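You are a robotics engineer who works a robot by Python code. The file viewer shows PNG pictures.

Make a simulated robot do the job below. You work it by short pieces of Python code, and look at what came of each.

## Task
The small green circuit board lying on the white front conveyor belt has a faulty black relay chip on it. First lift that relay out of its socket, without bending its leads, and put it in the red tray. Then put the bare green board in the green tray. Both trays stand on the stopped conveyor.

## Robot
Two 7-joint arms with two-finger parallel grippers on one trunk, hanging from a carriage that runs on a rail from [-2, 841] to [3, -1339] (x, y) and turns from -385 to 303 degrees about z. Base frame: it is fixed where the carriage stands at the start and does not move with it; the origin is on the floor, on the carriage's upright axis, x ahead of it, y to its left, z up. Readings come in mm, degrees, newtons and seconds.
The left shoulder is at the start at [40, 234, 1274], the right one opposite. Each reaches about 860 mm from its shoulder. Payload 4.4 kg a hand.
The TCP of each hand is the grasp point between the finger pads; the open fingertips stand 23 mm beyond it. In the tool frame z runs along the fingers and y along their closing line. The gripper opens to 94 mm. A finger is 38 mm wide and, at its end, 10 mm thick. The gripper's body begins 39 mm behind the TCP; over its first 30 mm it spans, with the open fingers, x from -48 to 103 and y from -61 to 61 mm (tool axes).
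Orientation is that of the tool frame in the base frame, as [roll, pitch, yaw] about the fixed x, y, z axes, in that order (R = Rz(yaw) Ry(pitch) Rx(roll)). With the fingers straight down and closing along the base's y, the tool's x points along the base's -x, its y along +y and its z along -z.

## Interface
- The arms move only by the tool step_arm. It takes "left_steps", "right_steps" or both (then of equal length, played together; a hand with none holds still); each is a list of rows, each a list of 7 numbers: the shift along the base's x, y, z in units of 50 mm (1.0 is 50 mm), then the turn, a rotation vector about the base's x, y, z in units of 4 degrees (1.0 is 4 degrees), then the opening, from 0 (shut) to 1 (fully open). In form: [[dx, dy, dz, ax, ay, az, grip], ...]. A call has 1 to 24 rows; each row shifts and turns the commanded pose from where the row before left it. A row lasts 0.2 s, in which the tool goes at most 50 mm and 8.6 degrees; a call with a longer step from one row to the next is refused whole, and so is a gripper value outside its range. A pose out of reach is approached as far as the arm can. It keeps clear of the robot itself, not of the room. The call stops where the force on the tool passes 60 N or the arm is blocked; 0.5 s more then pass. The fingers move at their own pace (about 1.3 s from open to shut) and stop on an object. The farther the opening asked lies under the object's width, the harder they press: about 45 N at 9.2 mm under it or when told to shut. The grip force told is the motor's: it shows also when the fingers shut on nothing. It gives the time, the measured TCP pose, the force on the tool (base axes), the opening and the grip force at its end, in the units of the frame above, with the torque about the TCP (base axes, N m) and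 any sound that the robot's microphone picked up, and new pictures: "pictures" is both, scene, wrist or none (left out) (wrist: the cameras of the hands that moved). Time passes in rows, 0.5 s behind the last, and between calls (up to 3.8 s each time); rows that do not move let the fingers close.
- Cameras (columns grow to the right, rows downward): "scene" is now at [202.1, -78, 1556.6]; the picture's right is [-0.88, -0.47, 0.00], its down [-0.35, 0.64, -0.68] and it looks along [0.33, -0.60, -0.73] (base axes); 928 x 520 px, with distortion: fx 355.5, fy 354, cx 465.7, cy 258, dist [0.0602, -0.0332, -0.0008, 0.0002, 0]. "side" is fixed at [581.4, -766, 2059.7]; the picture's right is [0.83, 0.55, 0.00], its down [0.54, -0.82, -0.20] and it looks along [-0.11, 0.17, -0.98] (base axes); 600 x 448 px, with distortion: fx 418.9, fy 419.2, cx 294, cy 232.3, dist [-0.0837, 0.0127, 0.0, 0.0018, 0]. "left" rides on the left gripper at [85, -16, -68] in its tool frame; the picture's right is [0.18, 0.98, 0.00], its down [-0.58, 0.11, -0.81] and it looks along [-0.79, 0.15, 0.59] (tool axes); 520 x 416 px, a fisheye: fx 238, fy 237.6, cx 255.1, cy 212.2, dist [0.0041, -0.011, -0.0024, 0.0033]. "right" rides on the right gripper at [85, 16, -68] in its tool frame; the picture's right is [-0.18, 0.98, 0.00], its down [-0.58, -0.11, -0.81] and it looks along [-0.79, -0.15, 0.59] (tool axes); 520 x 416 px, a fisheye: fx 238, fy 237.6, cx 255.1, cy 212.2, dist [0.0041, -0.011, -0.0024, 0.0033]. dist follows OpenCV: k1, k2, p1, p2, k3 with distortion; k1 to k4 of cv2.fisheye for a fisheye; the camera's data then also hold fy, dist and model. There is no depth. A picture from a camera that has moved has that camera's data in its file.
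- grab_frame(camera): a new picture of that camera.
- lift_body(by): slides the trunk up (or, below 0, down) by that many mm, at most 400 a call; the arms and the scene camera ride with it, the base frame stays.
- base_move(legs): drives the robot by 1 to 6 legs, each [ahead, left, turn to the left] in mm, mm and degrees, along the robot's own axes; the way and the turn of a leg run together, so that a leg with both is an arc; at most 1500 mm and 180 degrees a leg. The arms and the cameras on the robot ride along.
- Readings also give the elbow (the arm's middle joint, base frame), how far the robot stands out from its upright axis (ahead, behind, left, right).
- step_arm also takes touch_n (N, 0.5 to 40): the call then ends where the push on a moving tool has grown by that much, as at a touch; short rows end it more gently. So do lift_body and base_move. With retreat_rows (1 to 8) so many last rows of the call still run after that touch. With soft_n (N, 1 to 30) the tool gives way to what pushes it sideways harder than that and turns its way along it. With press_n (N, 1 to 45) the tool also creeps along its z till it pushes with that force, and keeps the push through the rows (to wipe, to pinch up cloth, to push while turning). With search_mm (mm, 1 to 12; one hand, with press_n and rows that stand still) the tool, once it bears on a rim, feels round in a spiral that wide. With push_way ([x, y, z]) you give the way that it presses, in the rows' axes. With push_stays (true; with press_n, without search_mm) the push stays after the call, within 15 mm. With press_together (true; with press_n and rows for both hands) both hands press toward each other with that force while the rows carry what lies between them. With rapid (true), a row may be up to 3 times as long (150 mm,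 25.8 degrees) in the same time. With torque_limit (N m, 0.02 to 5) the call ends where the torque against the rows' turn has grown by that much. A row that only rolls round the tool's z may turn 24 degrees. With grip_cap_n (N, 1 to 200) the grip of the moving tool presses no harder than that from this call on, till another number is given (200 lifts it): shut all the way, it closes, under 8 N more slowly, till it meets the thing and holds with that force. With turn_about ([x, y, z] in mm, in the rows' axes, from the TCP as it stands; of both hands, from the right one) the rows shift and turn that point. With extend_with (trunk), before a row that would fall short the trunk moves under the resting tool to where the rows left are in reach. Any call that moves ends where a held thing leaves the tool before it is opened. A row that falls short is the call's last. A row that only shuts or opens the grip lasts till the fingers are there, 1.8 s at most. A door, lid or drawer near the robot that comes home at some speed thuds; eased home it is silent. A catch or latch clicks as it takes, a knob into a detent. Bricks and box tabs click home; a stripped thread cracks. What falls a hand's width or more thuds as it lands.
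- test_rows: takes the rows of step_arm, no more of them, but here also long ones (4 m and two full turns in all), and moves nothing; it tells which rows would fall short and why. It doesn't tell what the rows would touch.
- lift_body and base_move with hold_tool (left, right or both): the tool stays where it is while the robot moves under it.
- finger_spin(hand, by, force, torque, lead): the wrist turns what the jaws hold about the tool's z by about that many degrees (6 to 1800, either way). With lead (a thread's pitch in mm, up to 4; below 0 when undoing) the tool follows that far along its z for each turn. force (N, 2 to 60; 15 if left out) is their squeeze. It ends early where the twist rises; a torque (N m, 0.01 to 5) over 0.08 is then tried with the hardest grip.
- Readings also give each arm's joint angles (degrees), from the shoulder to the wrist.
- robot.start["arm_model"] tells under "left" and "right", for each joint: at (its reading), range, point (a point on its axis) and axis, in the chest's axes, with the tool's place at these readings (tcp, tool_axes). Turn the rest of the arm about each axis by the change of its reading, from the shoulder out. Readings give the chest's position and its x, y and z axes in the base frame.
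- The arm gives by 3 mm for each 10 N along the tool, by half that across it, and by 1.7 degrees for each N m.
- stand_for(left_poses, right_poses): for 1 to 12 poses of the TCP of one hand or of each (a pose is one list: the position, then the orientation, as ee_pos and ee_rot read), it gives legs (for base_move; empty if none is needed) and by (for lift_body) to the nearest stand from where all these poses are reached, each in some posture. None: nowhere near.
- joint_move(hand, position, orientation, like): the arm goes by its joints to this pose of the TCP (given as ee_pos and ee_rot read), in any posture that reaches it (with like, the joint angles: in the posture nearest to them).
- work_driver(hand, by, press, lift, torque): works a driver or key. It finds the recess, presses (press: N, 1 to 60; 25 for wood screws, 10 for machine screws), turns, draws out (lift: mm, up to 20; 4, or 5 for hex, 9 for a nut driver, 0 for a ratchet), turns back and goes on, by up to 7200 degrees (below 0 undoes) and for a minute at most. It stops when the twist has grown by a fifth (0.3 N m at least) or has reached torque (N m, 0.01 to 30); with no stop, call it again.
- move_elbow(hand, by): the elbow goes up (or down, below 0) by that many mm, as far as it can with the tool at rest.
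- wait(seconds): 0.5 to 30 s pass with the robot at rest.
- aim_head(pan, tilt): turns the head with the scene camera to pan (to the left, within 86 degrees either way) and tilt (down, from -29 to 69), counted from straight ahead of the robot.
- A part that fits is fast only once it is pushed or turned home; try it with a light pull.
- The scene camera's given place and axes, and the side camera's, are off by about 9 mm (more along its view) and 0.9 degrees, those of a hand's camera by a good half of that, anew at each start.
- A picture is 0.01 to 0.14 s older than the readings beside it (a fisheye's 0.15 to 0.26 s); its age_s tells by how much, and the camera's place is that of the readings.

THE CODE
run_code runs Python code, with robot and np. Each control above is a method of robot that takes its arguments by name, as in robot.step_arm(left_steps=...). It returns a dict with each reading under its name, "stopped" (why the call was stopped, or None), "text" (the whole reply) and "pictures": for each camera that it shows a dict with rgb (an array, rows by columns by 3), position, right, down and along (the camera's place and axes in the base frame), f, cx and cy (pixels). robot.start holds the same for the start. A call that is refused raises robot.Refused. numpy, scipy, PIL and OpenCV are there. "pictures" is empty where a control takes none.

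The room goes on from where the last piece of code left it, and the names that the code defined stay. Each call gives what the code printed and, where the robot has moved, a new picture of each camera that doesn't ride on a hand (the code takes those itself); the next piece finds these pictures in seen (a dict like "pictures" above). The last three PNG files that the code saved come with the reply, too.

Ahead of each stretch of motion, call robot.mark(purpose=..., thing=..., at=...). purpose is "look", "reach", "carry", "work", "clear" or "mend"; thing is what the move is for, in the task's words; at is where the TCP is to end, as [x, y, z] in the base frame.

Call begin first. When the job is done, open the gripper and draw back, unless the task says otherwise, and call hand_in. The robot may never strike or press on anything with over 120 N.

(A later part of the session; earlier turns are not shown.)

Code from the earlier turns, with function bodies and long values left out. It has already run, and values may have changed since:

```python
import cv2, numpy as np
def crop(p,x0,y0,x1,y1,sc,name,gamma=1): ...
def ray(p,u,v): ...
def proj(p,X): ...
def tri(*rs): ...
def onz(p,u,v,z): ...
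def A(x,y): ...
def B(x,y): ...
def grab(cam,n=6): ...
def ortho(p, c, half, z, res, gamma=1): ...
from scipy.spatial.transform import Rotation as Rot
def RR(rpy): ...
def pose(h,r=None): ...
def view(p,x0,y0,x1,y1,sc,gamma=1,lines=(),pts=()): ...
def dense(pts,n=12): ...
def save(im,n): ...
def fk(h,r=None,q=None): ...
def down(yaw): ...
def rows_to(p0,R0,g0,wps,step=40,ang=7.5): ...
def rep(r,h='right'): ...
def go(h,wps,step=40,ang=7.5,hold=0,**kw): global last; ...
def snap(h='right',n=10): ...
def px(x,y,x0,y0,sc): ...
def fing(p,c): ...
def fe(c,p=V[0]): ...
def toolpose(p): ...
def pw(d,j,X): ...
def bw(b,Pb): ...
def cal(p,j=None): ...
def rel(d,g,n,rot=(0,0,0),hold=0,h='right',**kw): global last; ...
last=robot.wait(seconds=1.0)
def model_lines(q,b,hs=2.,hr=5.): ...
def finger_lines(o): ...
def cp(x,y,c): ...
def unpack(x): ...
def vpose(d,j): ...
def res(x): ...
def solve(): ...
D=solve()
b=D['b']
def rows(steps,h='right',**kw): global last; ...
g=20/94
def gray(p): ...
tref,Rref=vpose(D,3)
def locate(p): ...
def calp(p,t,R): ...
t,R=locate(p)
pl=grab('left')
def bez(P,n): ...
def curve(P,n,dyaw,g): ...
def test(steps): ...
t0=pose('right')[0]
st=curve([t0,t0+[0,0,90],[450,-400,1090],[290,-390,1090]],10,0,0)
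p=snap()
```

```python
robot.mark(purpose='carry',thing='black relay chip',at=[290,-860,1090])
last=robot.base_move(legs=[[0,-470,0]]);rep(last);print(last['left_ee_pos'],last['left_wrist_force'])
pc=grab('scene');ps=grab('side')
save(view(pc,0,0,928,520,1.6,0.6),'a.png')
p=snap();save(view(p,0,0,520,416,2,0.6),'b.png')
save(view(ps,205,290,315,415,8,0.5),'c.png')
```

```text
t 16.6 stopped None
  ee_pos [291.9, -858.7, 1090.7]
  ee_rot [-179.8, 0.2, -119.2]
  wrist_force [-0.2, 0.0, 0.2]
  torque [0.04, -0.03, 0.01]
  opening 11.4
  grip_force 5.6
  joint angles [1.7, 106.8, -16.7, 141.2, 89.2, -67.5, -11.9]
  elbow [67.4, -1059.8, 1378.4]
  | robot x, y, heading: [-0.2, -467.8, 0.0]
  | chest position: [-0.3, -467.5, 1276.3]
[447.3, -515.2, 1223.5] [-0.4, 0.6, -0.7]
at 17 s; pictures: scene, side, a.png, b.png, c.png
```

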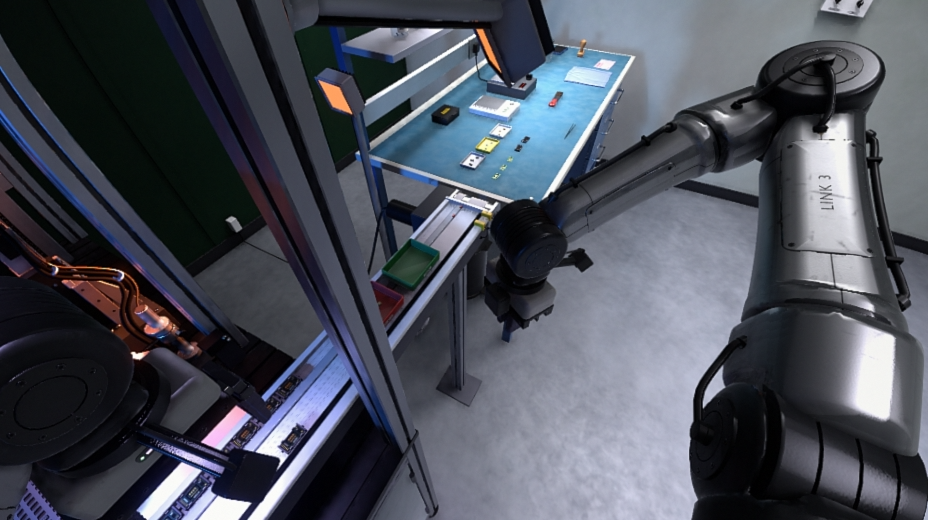

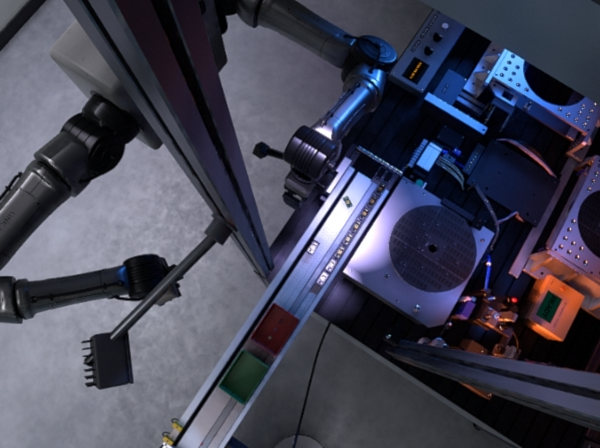

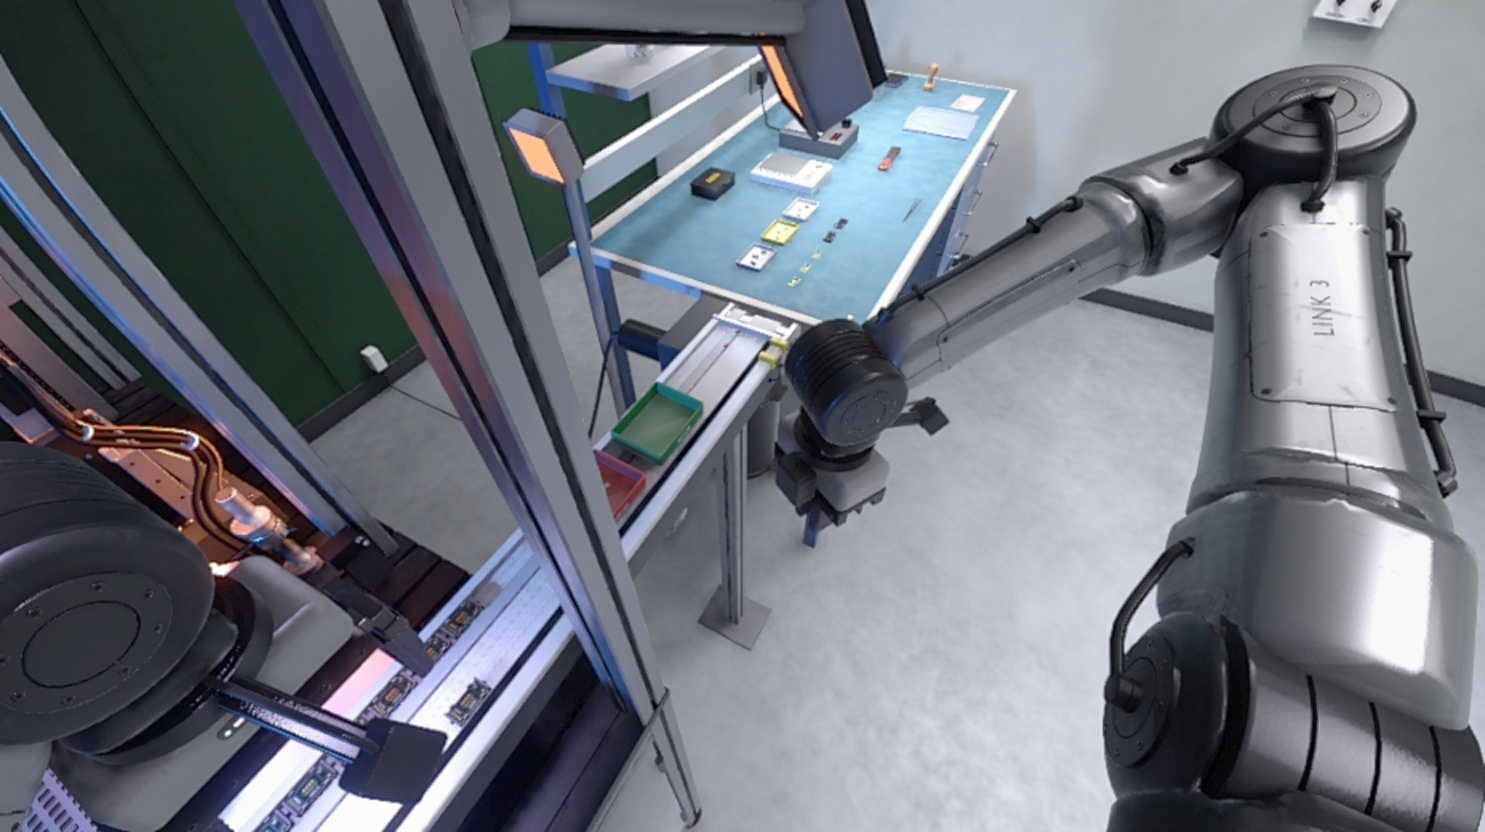

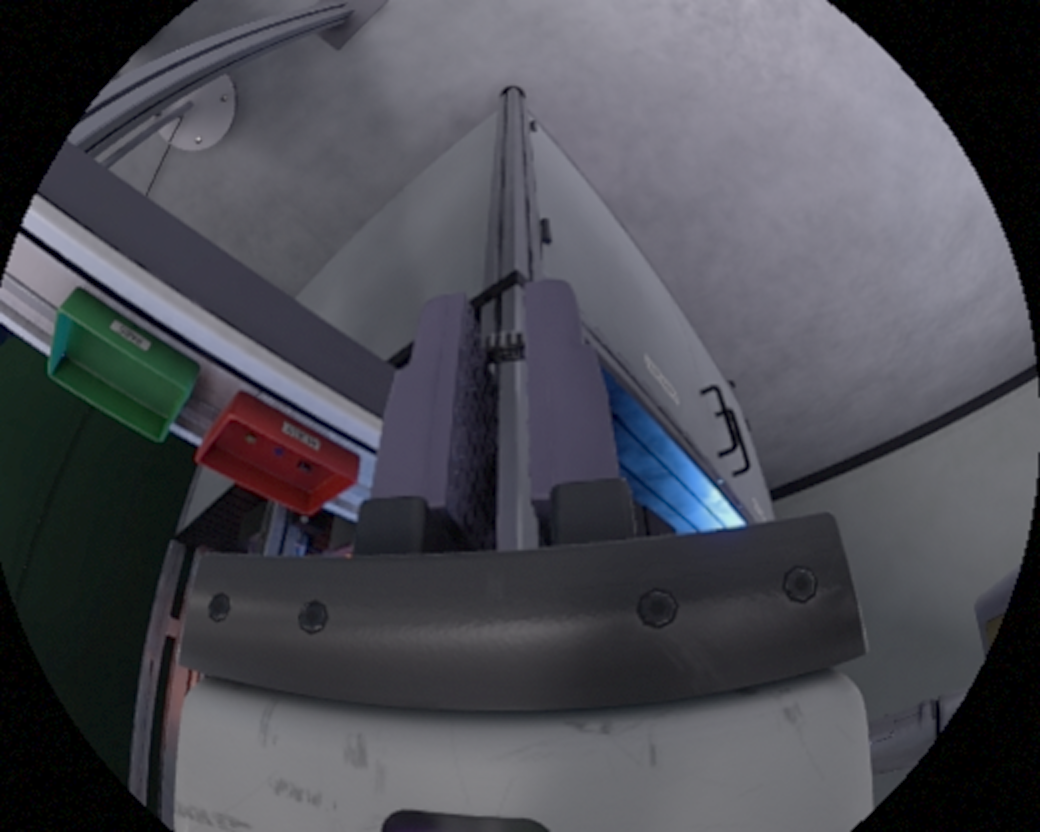

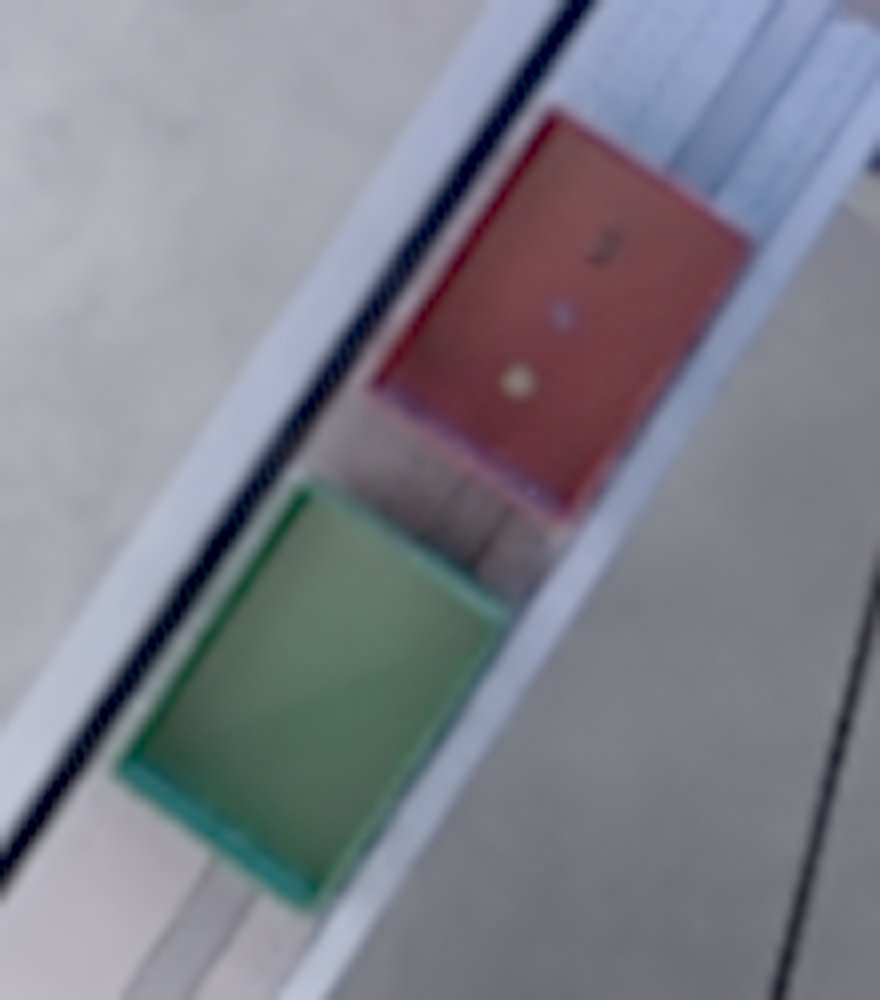

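```python
pT=p;qT=cal(p)
Sd=lambda x,y:ray(ps,*px(x,y,205,290,8))
Wr=lambda x,y:ray(qT,*px(x,y,0,0,2))
Sc=lambda x,y:ray(pc,*px(x,y,0,0,1.6))
for n,a,w in [('red n+',(553,103),(356,483)),('red f+',(757,243),(309,517)),('red f-',(566,530),(194,459)),('red n-',(366,387),(228,417)),('gr n+',(308,478),(188,392)),('gr f+',(513,614),(161,443)),('gr f-',(314,917),(47,374)),('gr n-',(113,770),(59,308)),('chip',(605,246),(305,465)),('blue',(563,314),(279,451)),('tan',(518,381),(250,439))]:
    print(n,*tri(Sd(*a),Wr(*w)))
for n,a,w in [('gr n+',(661,461),(188,392)),('gr f+',(611,432),(161,443)),('gr f-',(659,382),(47,374)),('gr n-',(704,403),(59,308)),('red n-',(646,474),(228,417))]: print(n,*tri(Sc(*a),Wr(*w)))
print('lamp')
for a,c in [((128,332),(760,45)),((133,383),(815,138)),((112,337),(800,15)),((98,388),(872,97)),((218,230),(490,25))]: print(*tri(ray(ps,*a),Sc(*c)))
print([onz(pc,*px(815,138,0,0,1.6),z) for z in (1360,1380,1400,1420)])
save(view(p,15,135,195,270,7,0.55),'a.png')
save(view(pc,440,0,580,100,8,0.55),'b.png')
```

```text
red n+ [ 518.31 -763.97  987.4 ] [0.5, 0.5]
red f+ [ 595.29 -762.89  994.08] [2.3, 2.3]
red f- [ 595.47 -871.12  990.44] [0.3, 0.3]
red n- [ 519.23 -870.31  986.81] [0.4, 0.4]
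gr n+ [ 519.73 -902.99  985.09] [0.2, 0.2]
gr f+ [ 595.97 -901.07  991.28] [0.2, 0.2]
gr f- [  595.89 -1010.39   990.37] [0.7, 0.7]
gr n- [  519.65 -1010.36   983.29] [0.1, 0.1]
chip [ 556.47 -792.04  970.99] [0.7, 0.7]
blue [ 557.11 -816.81  970.07] [1.1, 1.1]
tan [ 557.1  -842.16  972.46] [0.8, 0.8]
gr n+ [ 519.23 -900.09  981.89] [3.9, 3.9]
gr f+ [ 598.02 -900.88  990.07] [0.4, 0.4]
gr f- [  597.04 -1011.23   989.81] [0.2, 0.2]
gr n- [  521.82 -1011.35   982.21] [0.3, 0.3]
red n- [ 520.54 -869.4   984.82] [1.4, 1.4]
lamp
[ 394.81 -917.88 1451.45] [0.2, 0.2]
[  406.85 -1012.44  1355.73] [17.0, 17.0]
[ 380.16 -935.62 1463.61] [3.8, 3.8]
[  370.83 -1040.78  1384.2 ] [16.5, 16.5]
[ 424.78 -730.55 1494.44] [5.8, 5.8]
[array([  394.47, -1024.04,  1360.  ]), array([ 375.11, -975.54, 1380.  ]), array([ 355.76, -927.04, 1400.  ]), array([ 336.4 , -878.54, 1420.  ])]
at 17 s; pictures: a.png, b.png
```

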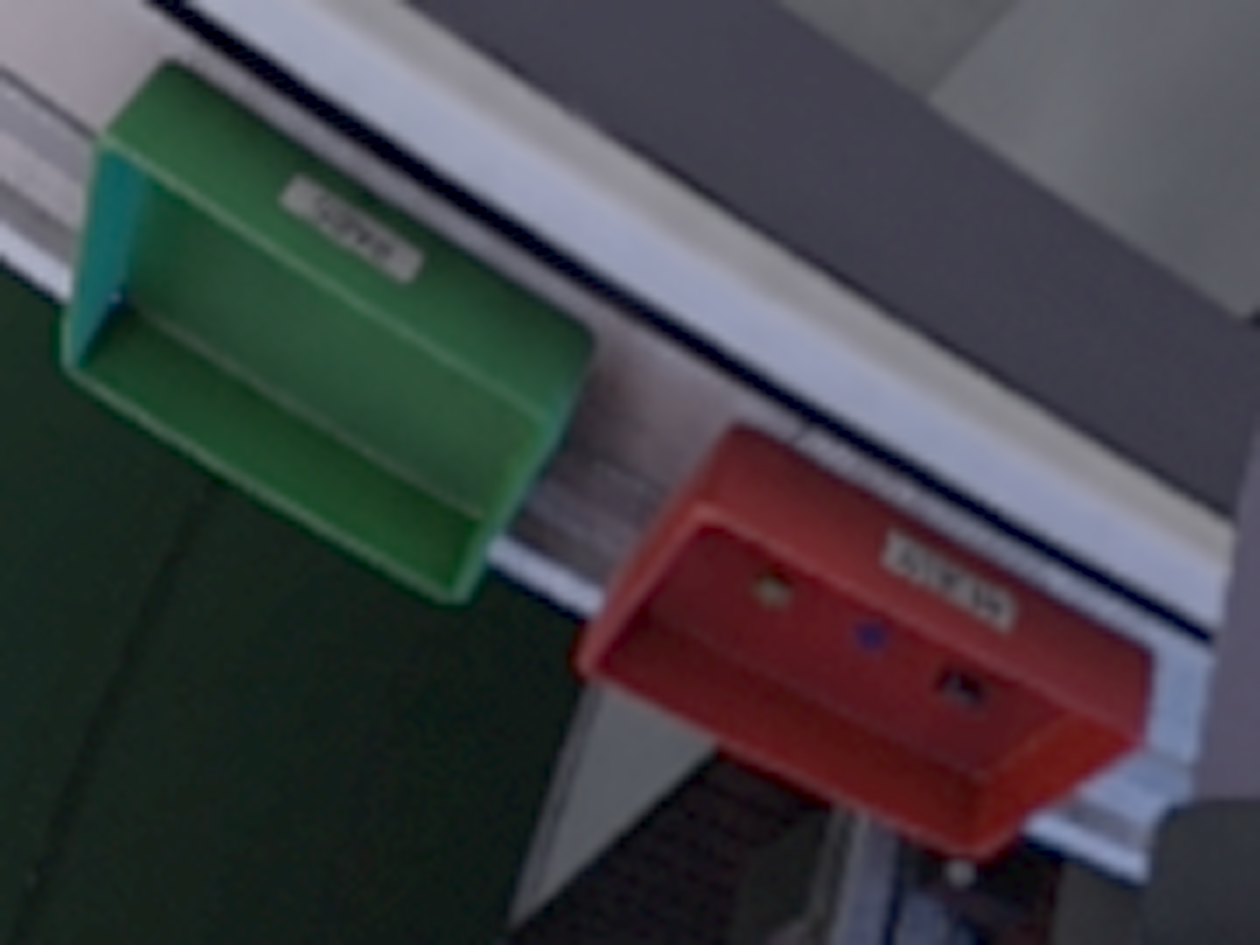

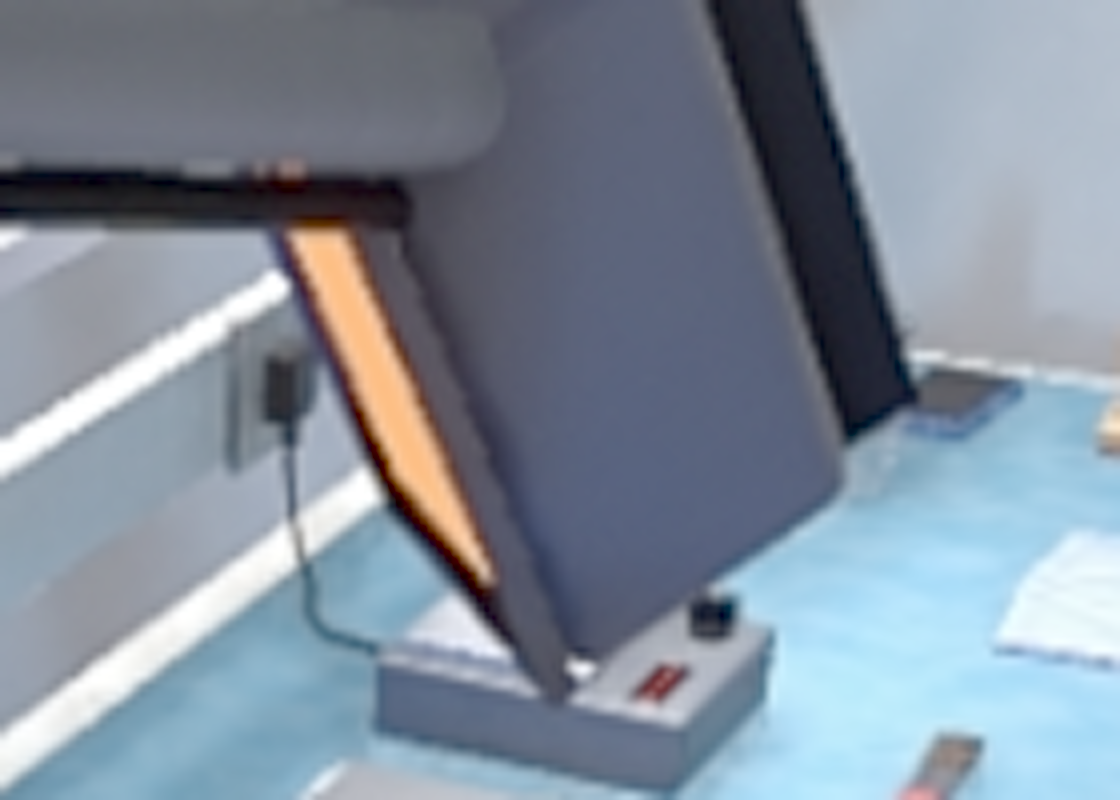

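```python
robot.mark(purpose='carry',thing='black relay chip',at=[557,-829,1030])
last=robot.move_elbow(hand='right',by=-170);rep(last)
t0=pose('right')[0]
st=curve([t0,[430,-870,1075],[545,-835,1065],[557,-829.5,1030]],11,270-(last['right_ee_rot'][2]%360),0)
test(st)
if last['stopped'] is None and last['right_elbow'][2]<1240:
    rows(st[:6]);print(fk('right'))
```

```text
t 20.1 stopped None
  ee_pos [291.8, -855.6, 1090.1]
  ee_rot [-179.8, 0.2, -119.2]
  wrist_force [-0.6, -0.3, 0.1]
  torque [-0.01, -0.01, 0.01]
  opening 11.4
  grip_force 6.0
  joint angles [52.6, 94.1, -59.0, 141.3, 86.5, -84.0, -12.6]
  elbow [51.4, -1076.2, 1288.5]
  | right hand out of reach, approached as far as the arm can: row 1
  | robot x, y, heading: [-0.2, -467.4, 0.0]
  | chest position: [0.8, -465.7, 1274.1]
every row is in reach
at 20 s; pictures: scene, side
```

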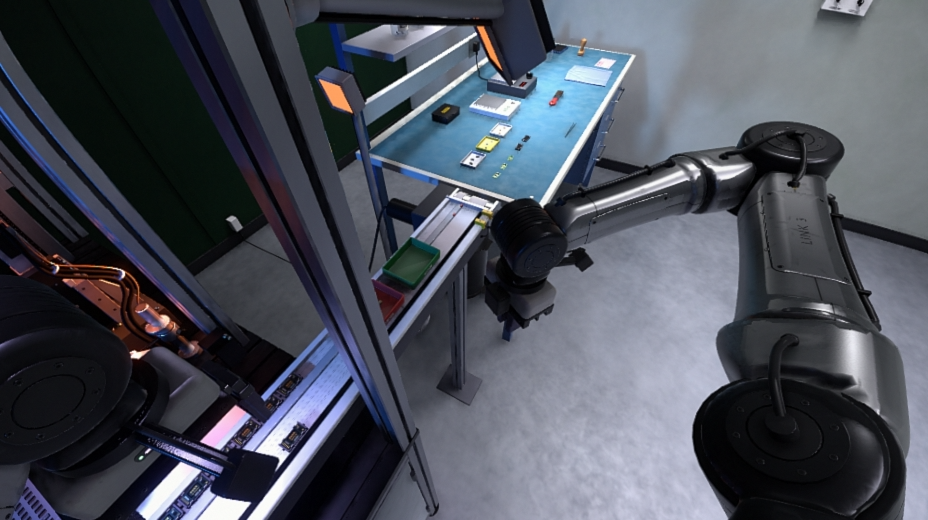

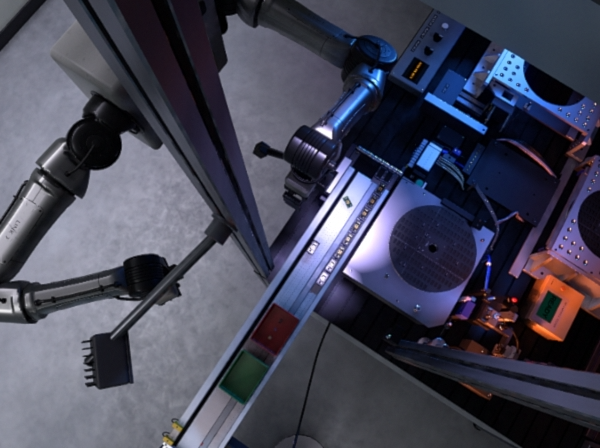

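```python
rows(st[:7]);print(fk('right'))
p=snap();save(view(p,0,0,520,416,2,0.6),'a.png')
```

```text
t 22.1 stopped None
  ee_pos [477.2, -848.6, 1066.5]
  ee_rot [-179.7, 0.2, -99.4]
  wrist_force [-1.0, 0.4, -0.2]
  torque [0.02, 0.04, 0.0]
  opening 11.4
  grip_force 5.6
  joint angles [58.3, 65.0, -57.0, 108.4, 78.9, -97.1, -41.7]
  elbow [205.7, -1025.2, 1194.3]
  | right joints allow a turn about the tool's z of: [210.0, -130.0]
  | robot x, y, heading: [-0.2, -467.5, 0.0]
  | chest position: [0.4, -465.9, 1274.1]
[[   40.61  -627.25  1274.12]
 [   40.7   -700.25  1274.13]
 [   81.19  -801.96  1249.26]
 [  204.89 -1028.38  1193.07]
 [  305.07  -986.88  1200.69]
 [  475.75  -848.89  1229.57]
 [  476.06  -848.64  1174.58]
 [  476.6   -848.21  1067.58]]
at 22 s; pictures: scene, side, a.png
```

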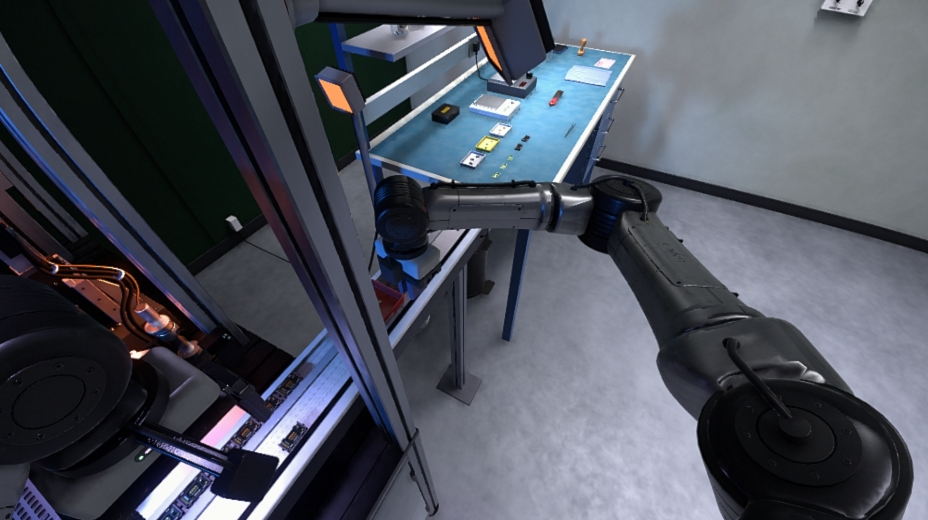

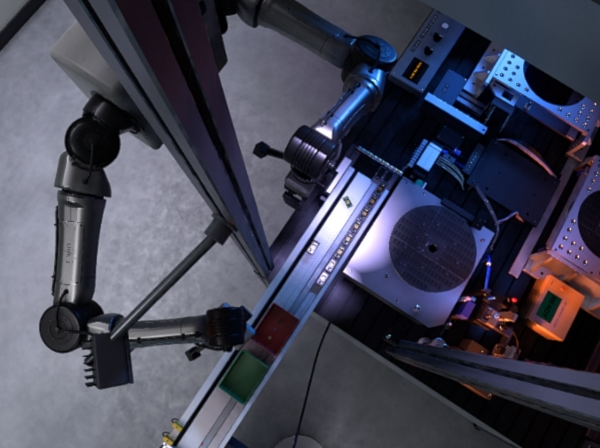

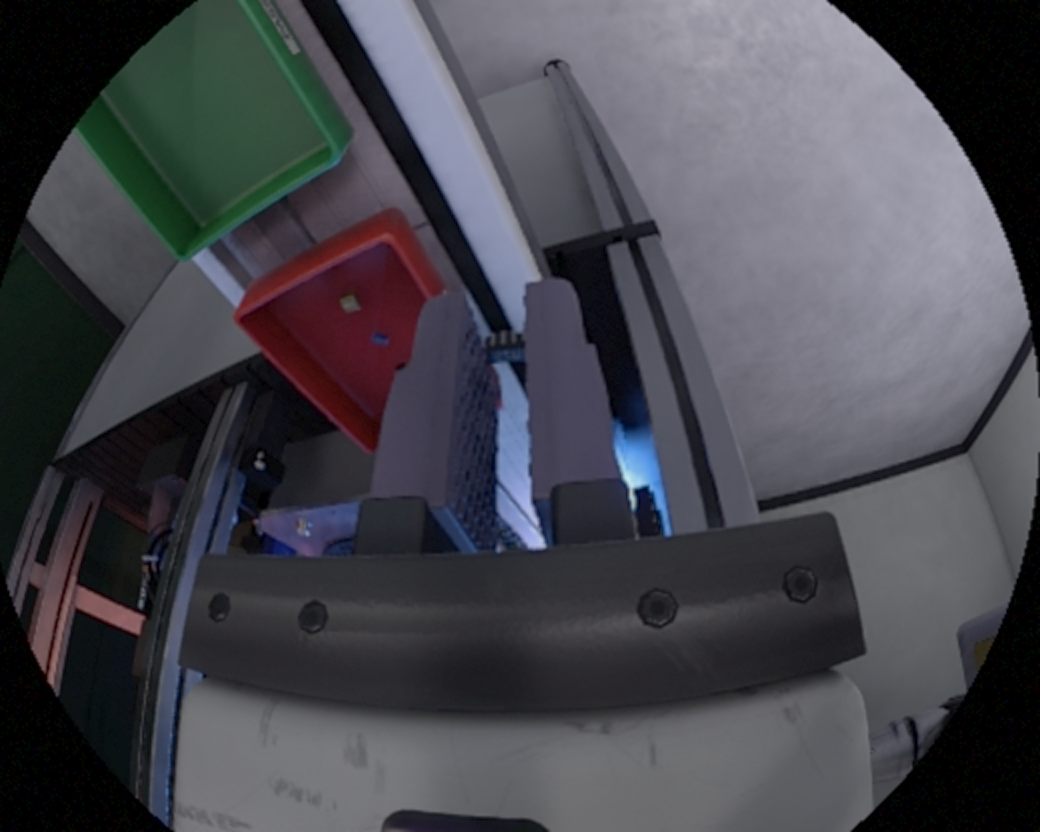

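```python
pM=p
rows(st[7:]+[[0]*7]*2)
p=snap(n=16);pH=p;qH=cal(p);print(toolpose(p)[0])
save(view(p,0,0,520,416,2,0.6),'a.png')
save(view(p,160,50,350,220,6,0.5),'b.png')
```

```text
t 23.5 stopped None
  ee_pos [558.0, -830.7, 1029.8]
  ee_rot [-179.8, -0.1, -90.0]
  wrist_force [-0.4, -0.1, -1.1]
  torque [0.01, -0.01, 0.01]
  opening 11.4
  grip_force 6.3
  joint angles [61.9, 52.8, -61.7, 90.8, 73.2, -95.1, -56.8]
  elbow [267.1, -981.8, 1172.7]
  | right joints allow a turn about the tool's z of: [240.0, -110.0]
  | robot x, y, heading: [-0.2, -467.4, 0.0]
  | chest position: [2.0, -465.9, 1274.9]
[ 557.66 -830.24 1029.73]
at 23 s; pictures: scene, side, a.png, b.png
```

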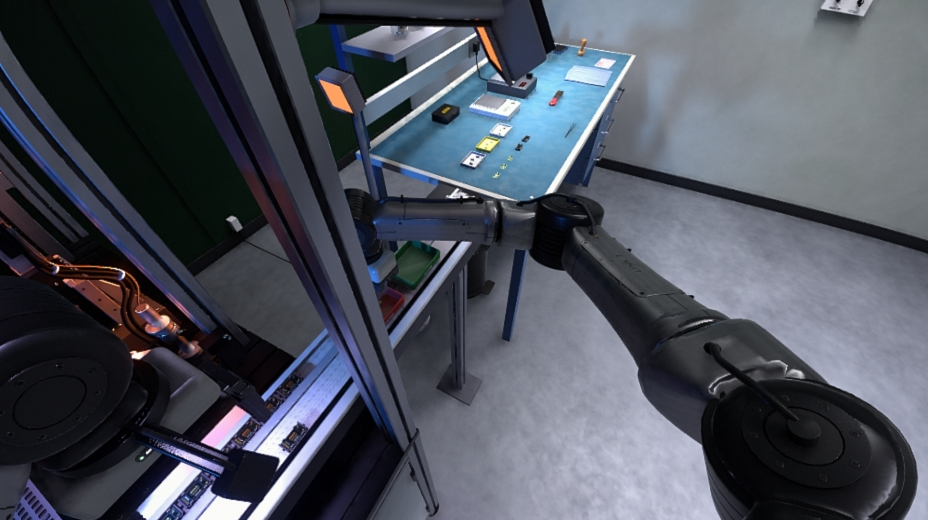

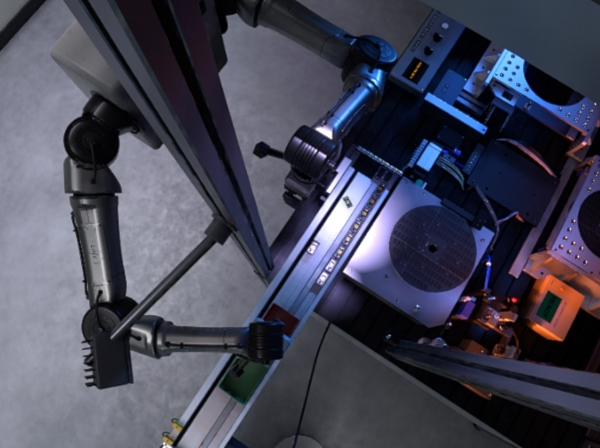

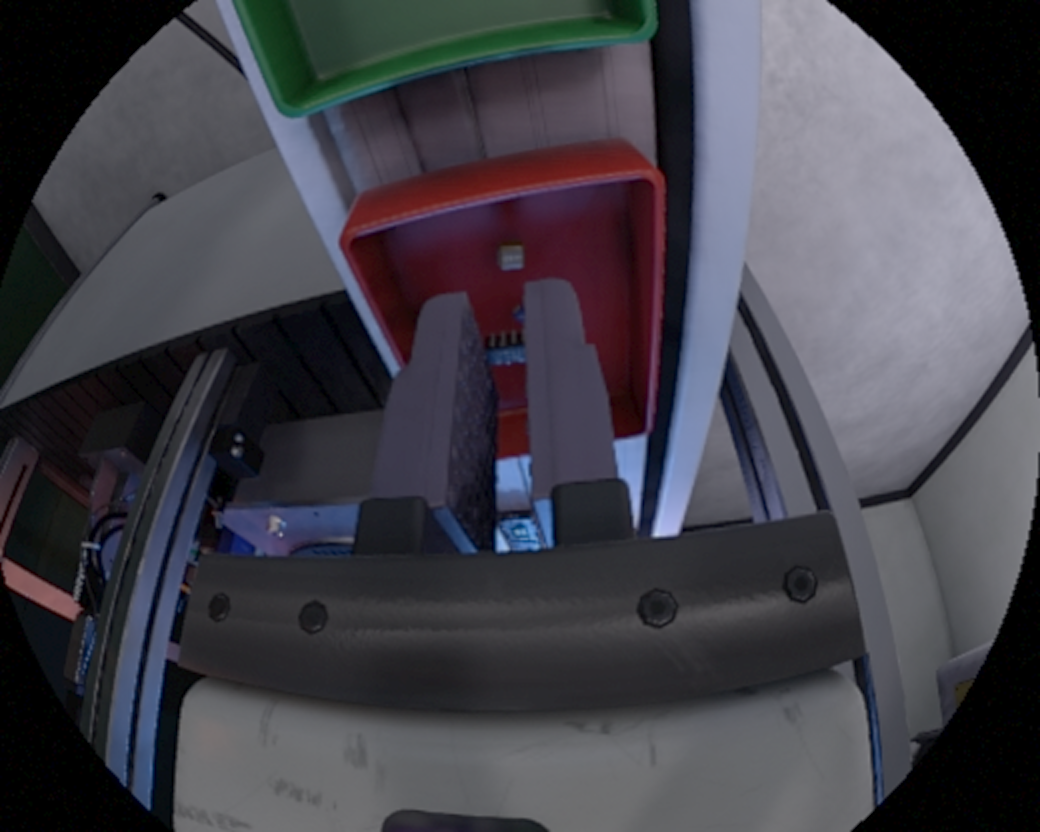

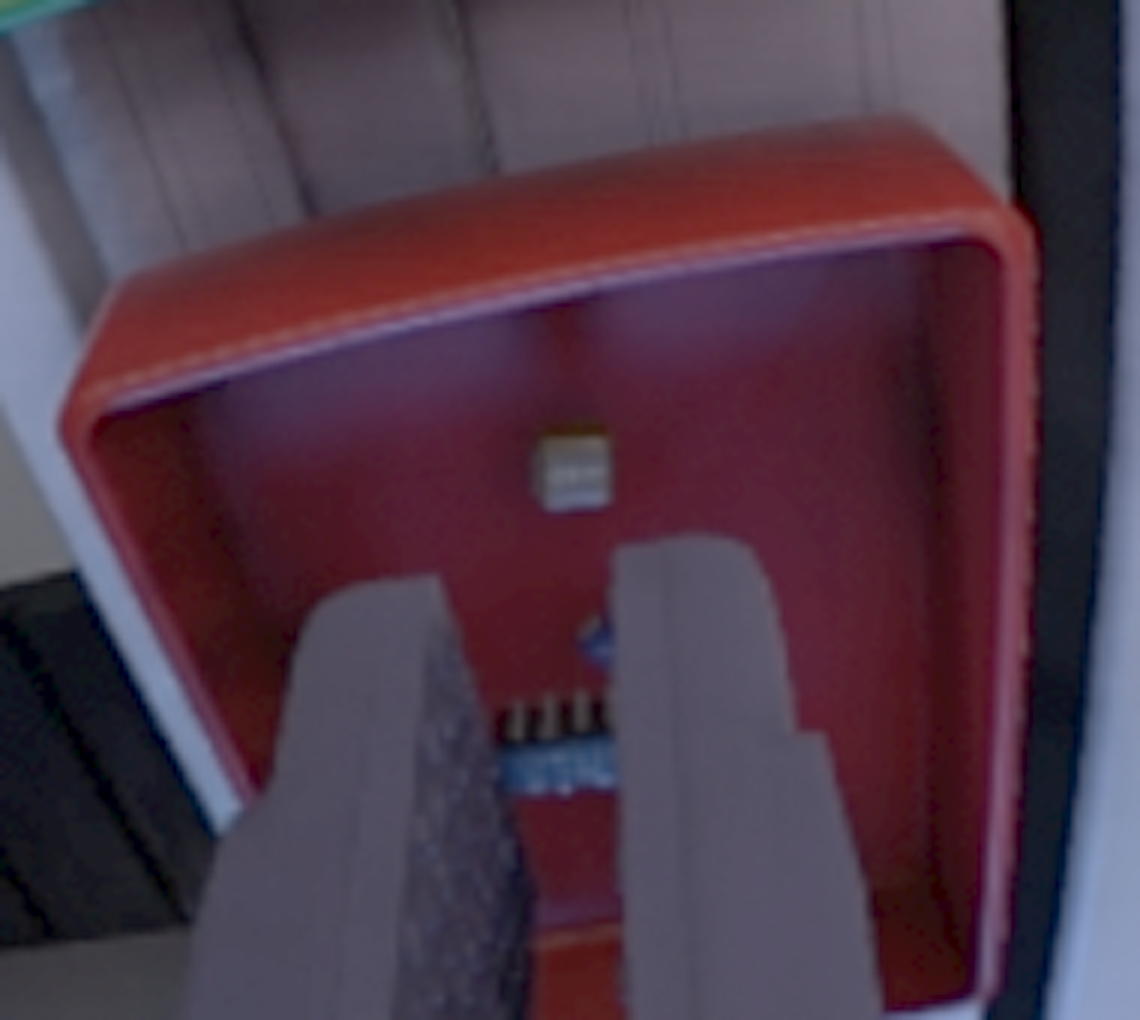

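```python
H=lambda x,y:ray(qH,*px(x,y,160,50,6))
T_=lambda x,y:ray(qT,*px(x,y,15,135,7))
qM=cal(pM);M_=lambda x,y:ray(qM,*px(x,y,0,0,2))
print('tan top',*tri(H(578,474),T_(771,592)),*tri(H(578,474),M_(349,303)),*tri(H(578,474),Sd(518,381)))
print('blue',*tri(H(603,645),T_(872,636)),*tri(H(603,645),M_(380,339)))
print('rim f-',*tri(H(78,420),T_(588,662)),*tri(H(78,420),M_(238,318)))
print('rim n-',*tri(H(1010,228),T_(700,512)),*tri(H(1010,228),M_(388,233)))
print('floor n+',[onz(qH,*px(938,885,160,50,6),z) for z in (964,968,972)])
print('floor f+',[onz(qT,*px(985,783,15,135,7),z) for z in (964,968,972)])
print('green floor f+',*tri(ray(qH,*px(318,80,0,0,2)),M_(201,226)),*tri(ray(qH,*px(318,80,0,0,2)),T_(492,526)))
save(ortho(qH,(557,-830),60,970,0.12,0.55),'a.png')
for c in [(535,435),(610,428),(612,505),(545,510),(580,640)]: print(onz(qH,*px(*c,160,50,6),970))
# relay in tool frame, if centred at x=-0.6
o=D['tc']
for c in [(560,702),(560,740),(560,793)]:
    oo,d=ray(qH,*px(*c,160,50,6));d=d@toolpose(pH)[1];print(c,[o+d*(x-o[0])/d[0] for x in (3.2,2,-3.2)])
```

```text
tan top [ 555.63 -839.02  975.11] [3.5, 3.5] [ 556.57 -832.74  972.4 ] [0.3, 0.3] [ 556.33 -841.79  985.29] [1.3, 1.3]
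blue [ 557.37 -813.78  971.98] [2.7, 2.7] [ 558.74 -804.75  966.59] [0.8, 0.8]
rim f- [ 590.88 -865.77  993.15] [4.1, 4.1] [ 594.19 -858.55  989.75] [0.8, 0.8]
rim n- [ 517.85 -866.53  988.22] [4.0, 4.0] [ 517.21 -861.53  985.87] [0.5, 0.5]
floor n+ [array([ 519.44, -752.35,  964.  ]), array([ 520.19, -757.34,  968.  ]), array([ 520.93, -762.33,  972.  ])]
floor f+ [array([ 610.8, -756.3,  964. ]), array([ 602.89, -759.82,  968.  ]), array([ 594.98, -763.35,  972.  ])]
green floor f+ [ 591.14 -898.06  974.49] [0.8, 0.8] [ 592.2  -900.26  972.1 ] [1.7, 1.7]
[ 560.08 -836.91  970.  ]
[ 552.76 -836.39  970.  ]
[ 554.1  -827.14  970.  ]
[ 560.89 -827.76  970.  ]
[ 560.52 -809.79  970.  ]
(560, 702) [array([ 3.2 , -0.33, 23.91]), array([ 2.  , -0.56, 25.23]), array([-3.2 , -1.54, 30.93])]
(560, 740) [array([ 3.2 , -0.33, 19.5 ]), array([ 2.  , -0.56, 20.75]), array([-3.2 , -1.54, 26.16])]
(560, 793) [array([ 3.2 , -0.33, 13.74]), array([ 2.  , -0.56, 14.9 ]), array([-3.2 , -1.55, 19.92])]
at 23 s; pictures: a.png
```

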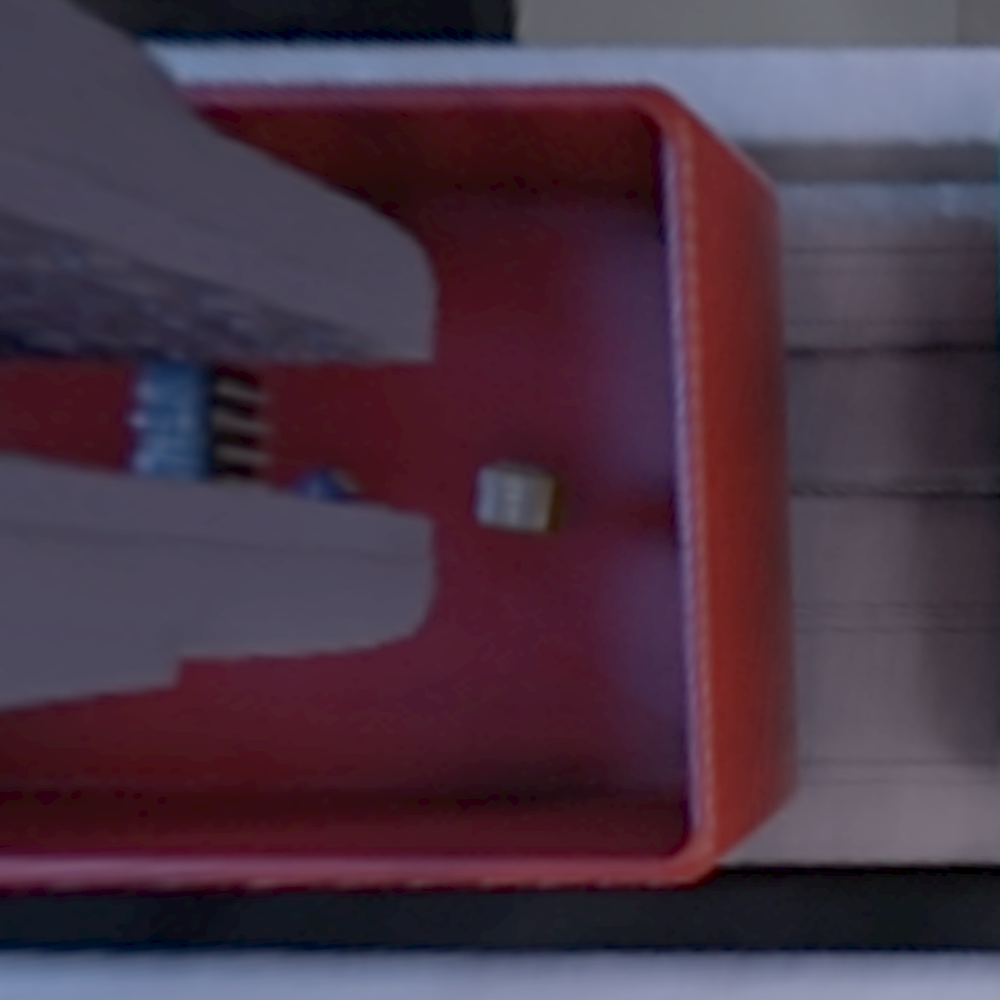

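```python
t0=toolpose(pH)[0]
robot.mark(purpose='carry',thing='black relay chip',at=[557.3,-820.5,992])
rows(curve([t0,[557.3,-820.5,1018],[557.3,-820.5,1001]],4,0,0)+[[0]*7]*3)
p=snap(n=16);pL=p;qL=cal(p);tL,RL=toolpose(p);print(tL)
save(view(p,0,0,520,416,2,0.6),'a.png')
save(view(p,214,115,298,195,12,0.45),'b.png')
save(np.hstack([ortho(q_,(557,-830),80,988,0.2,0.55) for q_ in (qH,qL)]),'c.png')
```

```text
t 24.9 stopped None
  ee_pos [556.5, -818.9, 1000.8]
  ee_rot [-179.9, -0.1, -90.0]
  wrist_force [0.6, 0.1, 0.0]
  torque [-0.03, -0.01, -0.01]
  opening 11.4
  grip_force 6.4
  joint angles [59.6, 51.4, -62.5, 90.0, 71.3, -92.6, -56.1]
  elbow [270.2, -977.5, 1157.9]
  | right joints allow a turn about the tool's z of: [240.0, -110.0]
  | robot x, y, heading: [-0.2, -467.4, 0.0]
  | chest position: [2.0, -465.7, 1274.9]
[ 556.73 -819.02 1000.84]
at 25 s; pictures: scene, side, a.png, b.png, c.png
```

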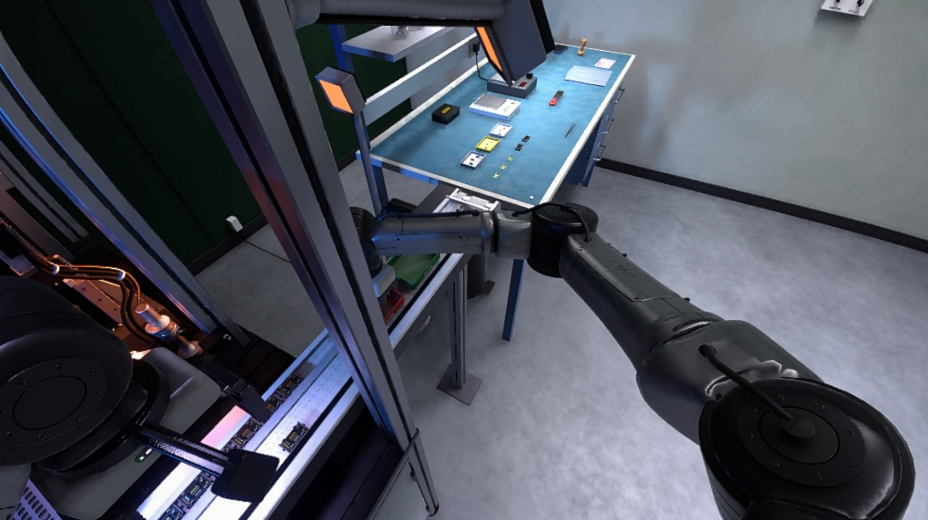

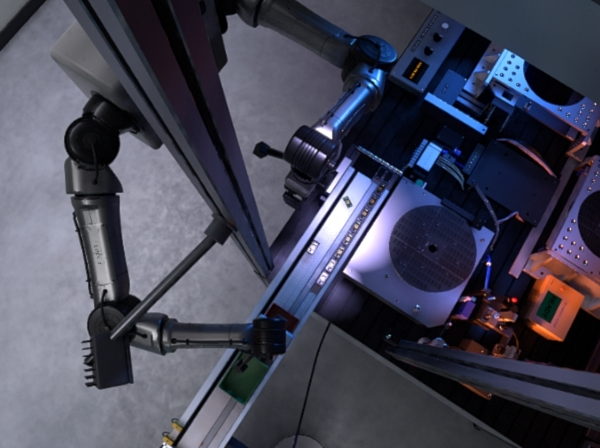

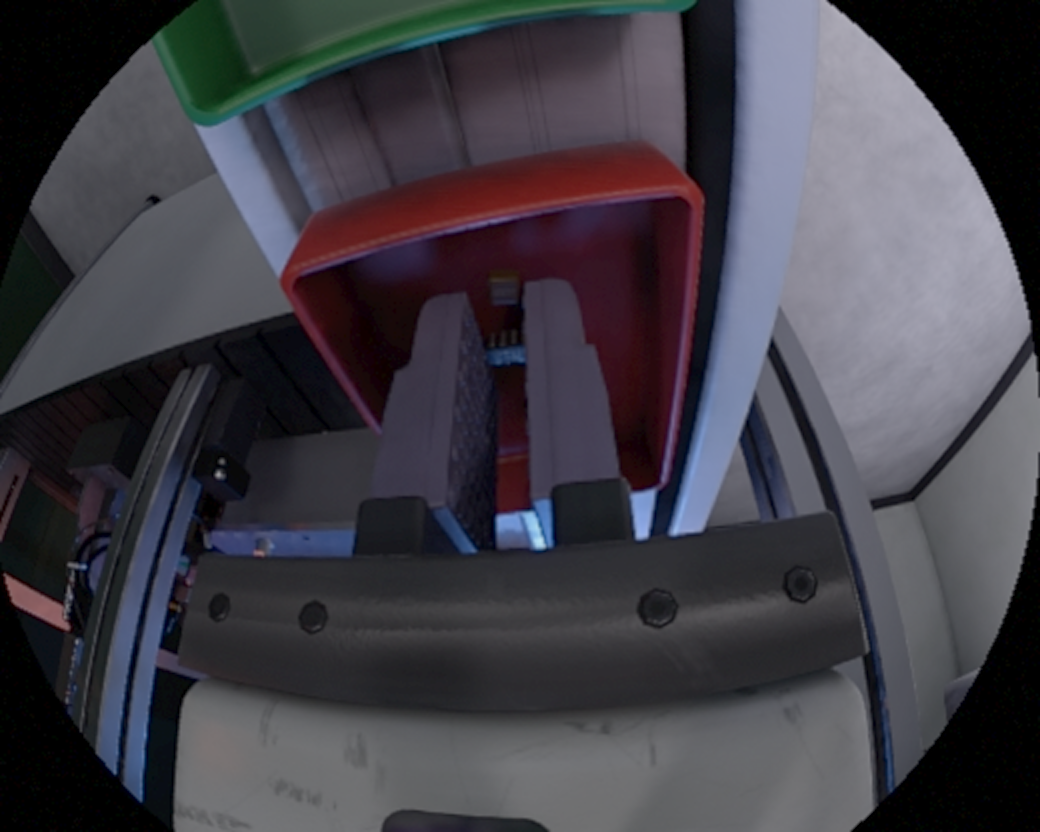

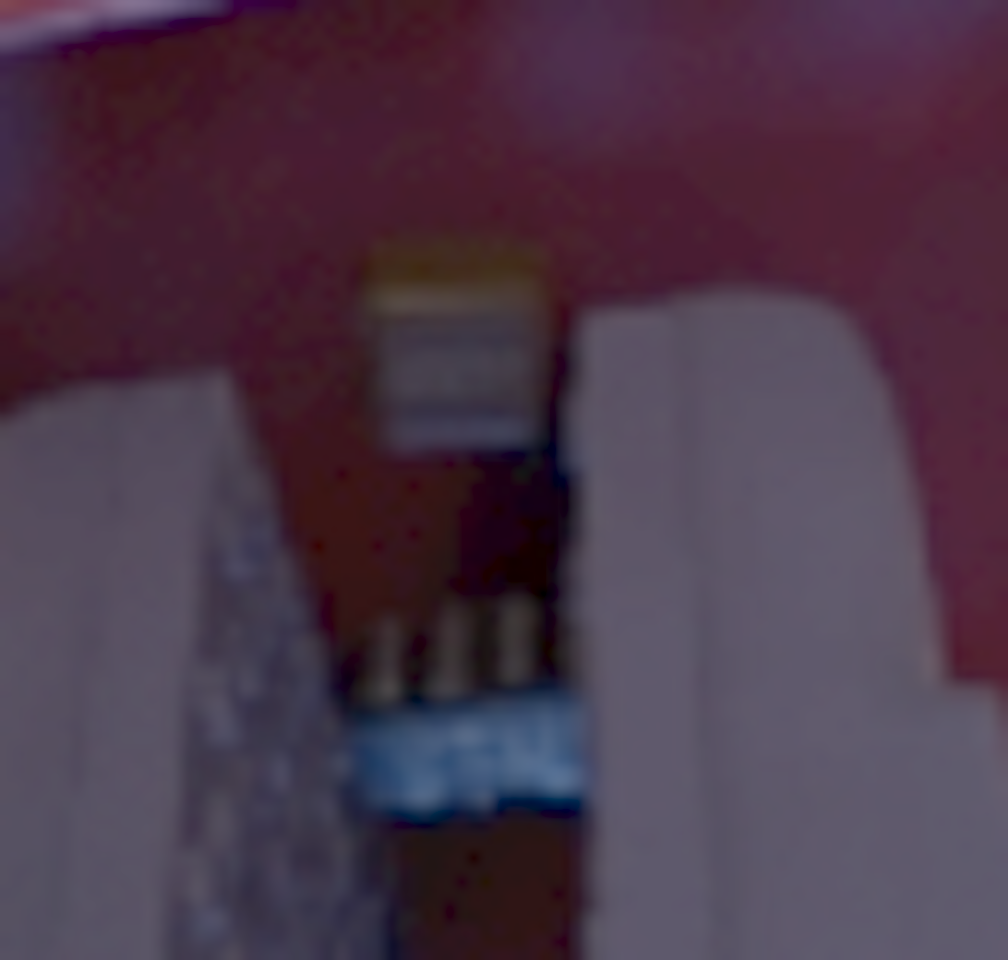

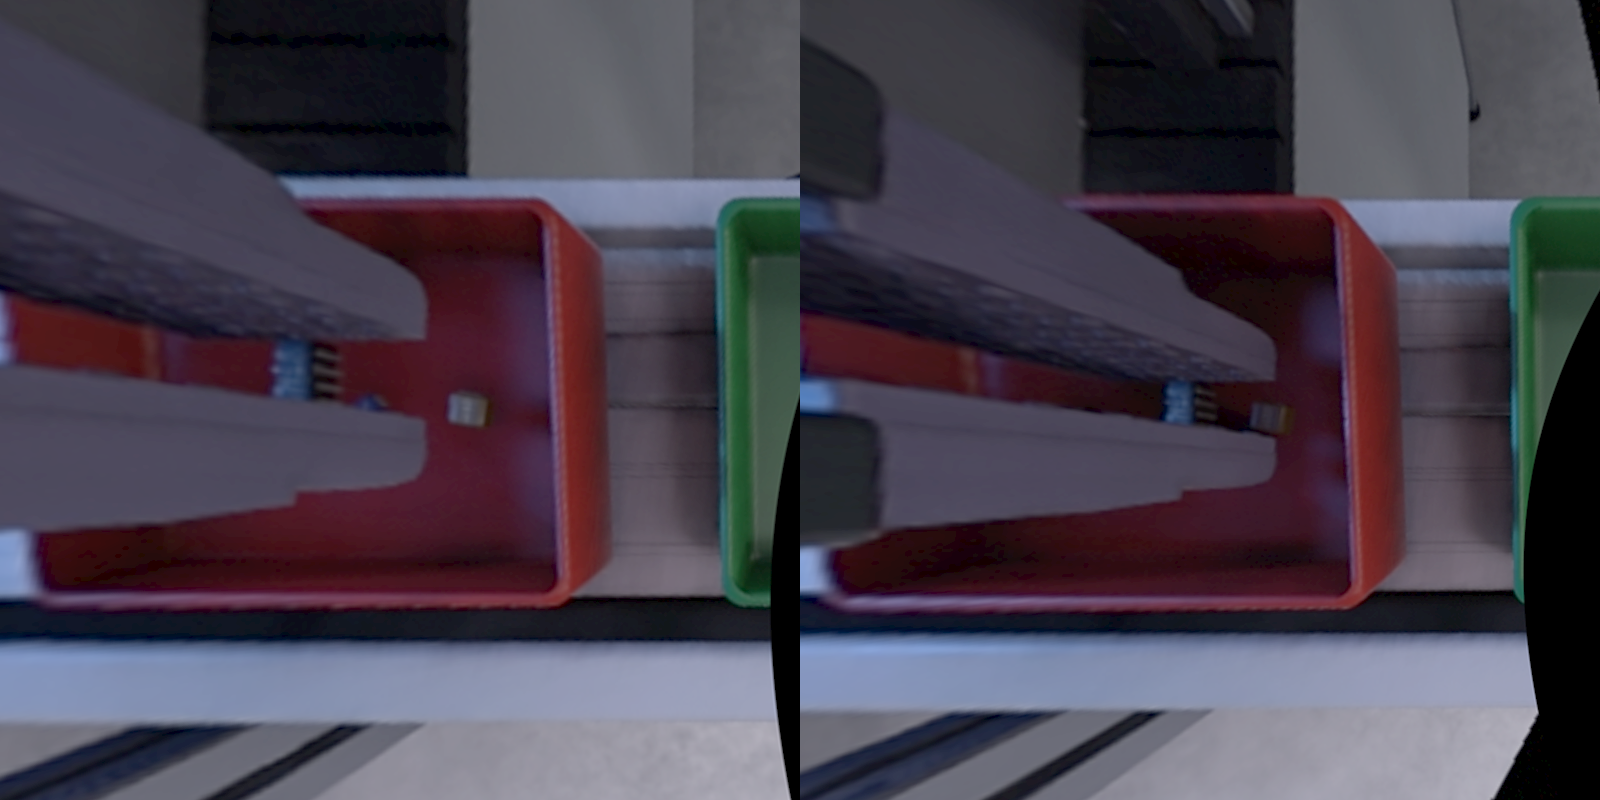

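```python
print((onz(qL,*px(460,368,214,115,12),971)-tL))
rows([[0,-1.5,-2.6,0,0,0,0],[0,-1,-2,0,0,0,0],[0,0,-1.2,0,0,0,0],[0,0,-.8,0,0,0,0],[0,0,-.6,0,0,0,0],[0,0,-.6,0,0,0,0]]+[[0]*7]*2,touch_n=1.2)
p=snap(n=16);q=cal(p);print(toolpose(p)[0])
save(view(p,0,0,520,416,2,0.6),'a.png')
save(view(p,214,115,298,195,12,0.4),'b.png')
```

```text
[ -0.7  -11.73 -29.84]
t 26.5 stopped stopped in row 5 (right hand): the force on the tool changed by as much as was asked; the commanded pose now lies on the row's line, as far along as the tool got
  ee_pos [557.2, -823.4, 994.9]
  ee_rot [-179.9, -0.1, -90.0]
  wrist_force [0.9, 0.0, -0.3]
  torque [-0.01, 0.01, 0.01]
  opening 11.4
  grip_force 5.9
  joint angles [59.1, 51.5, -62.6, 89.6, 71.1, -91.9, -56.6]
  elbow [269.0, -975.1, 1155.4]
  | right joints allow a turn about the tool's z of: [240.0, -110.0]
  | robot x, y, heading: [-0.2, -467.4, 0.0]
  | chest position: [2.1, -465.8, 1274.9]
  | stopped in row 5 (right hand): the force on the tool changed by as much as was asked; the commanded pose now lies on the row's line, as far along as the tool got
[ 557.23 -822.97  994.9 ]
at 26 s; pictures: scene, side, a.png, b.png
```

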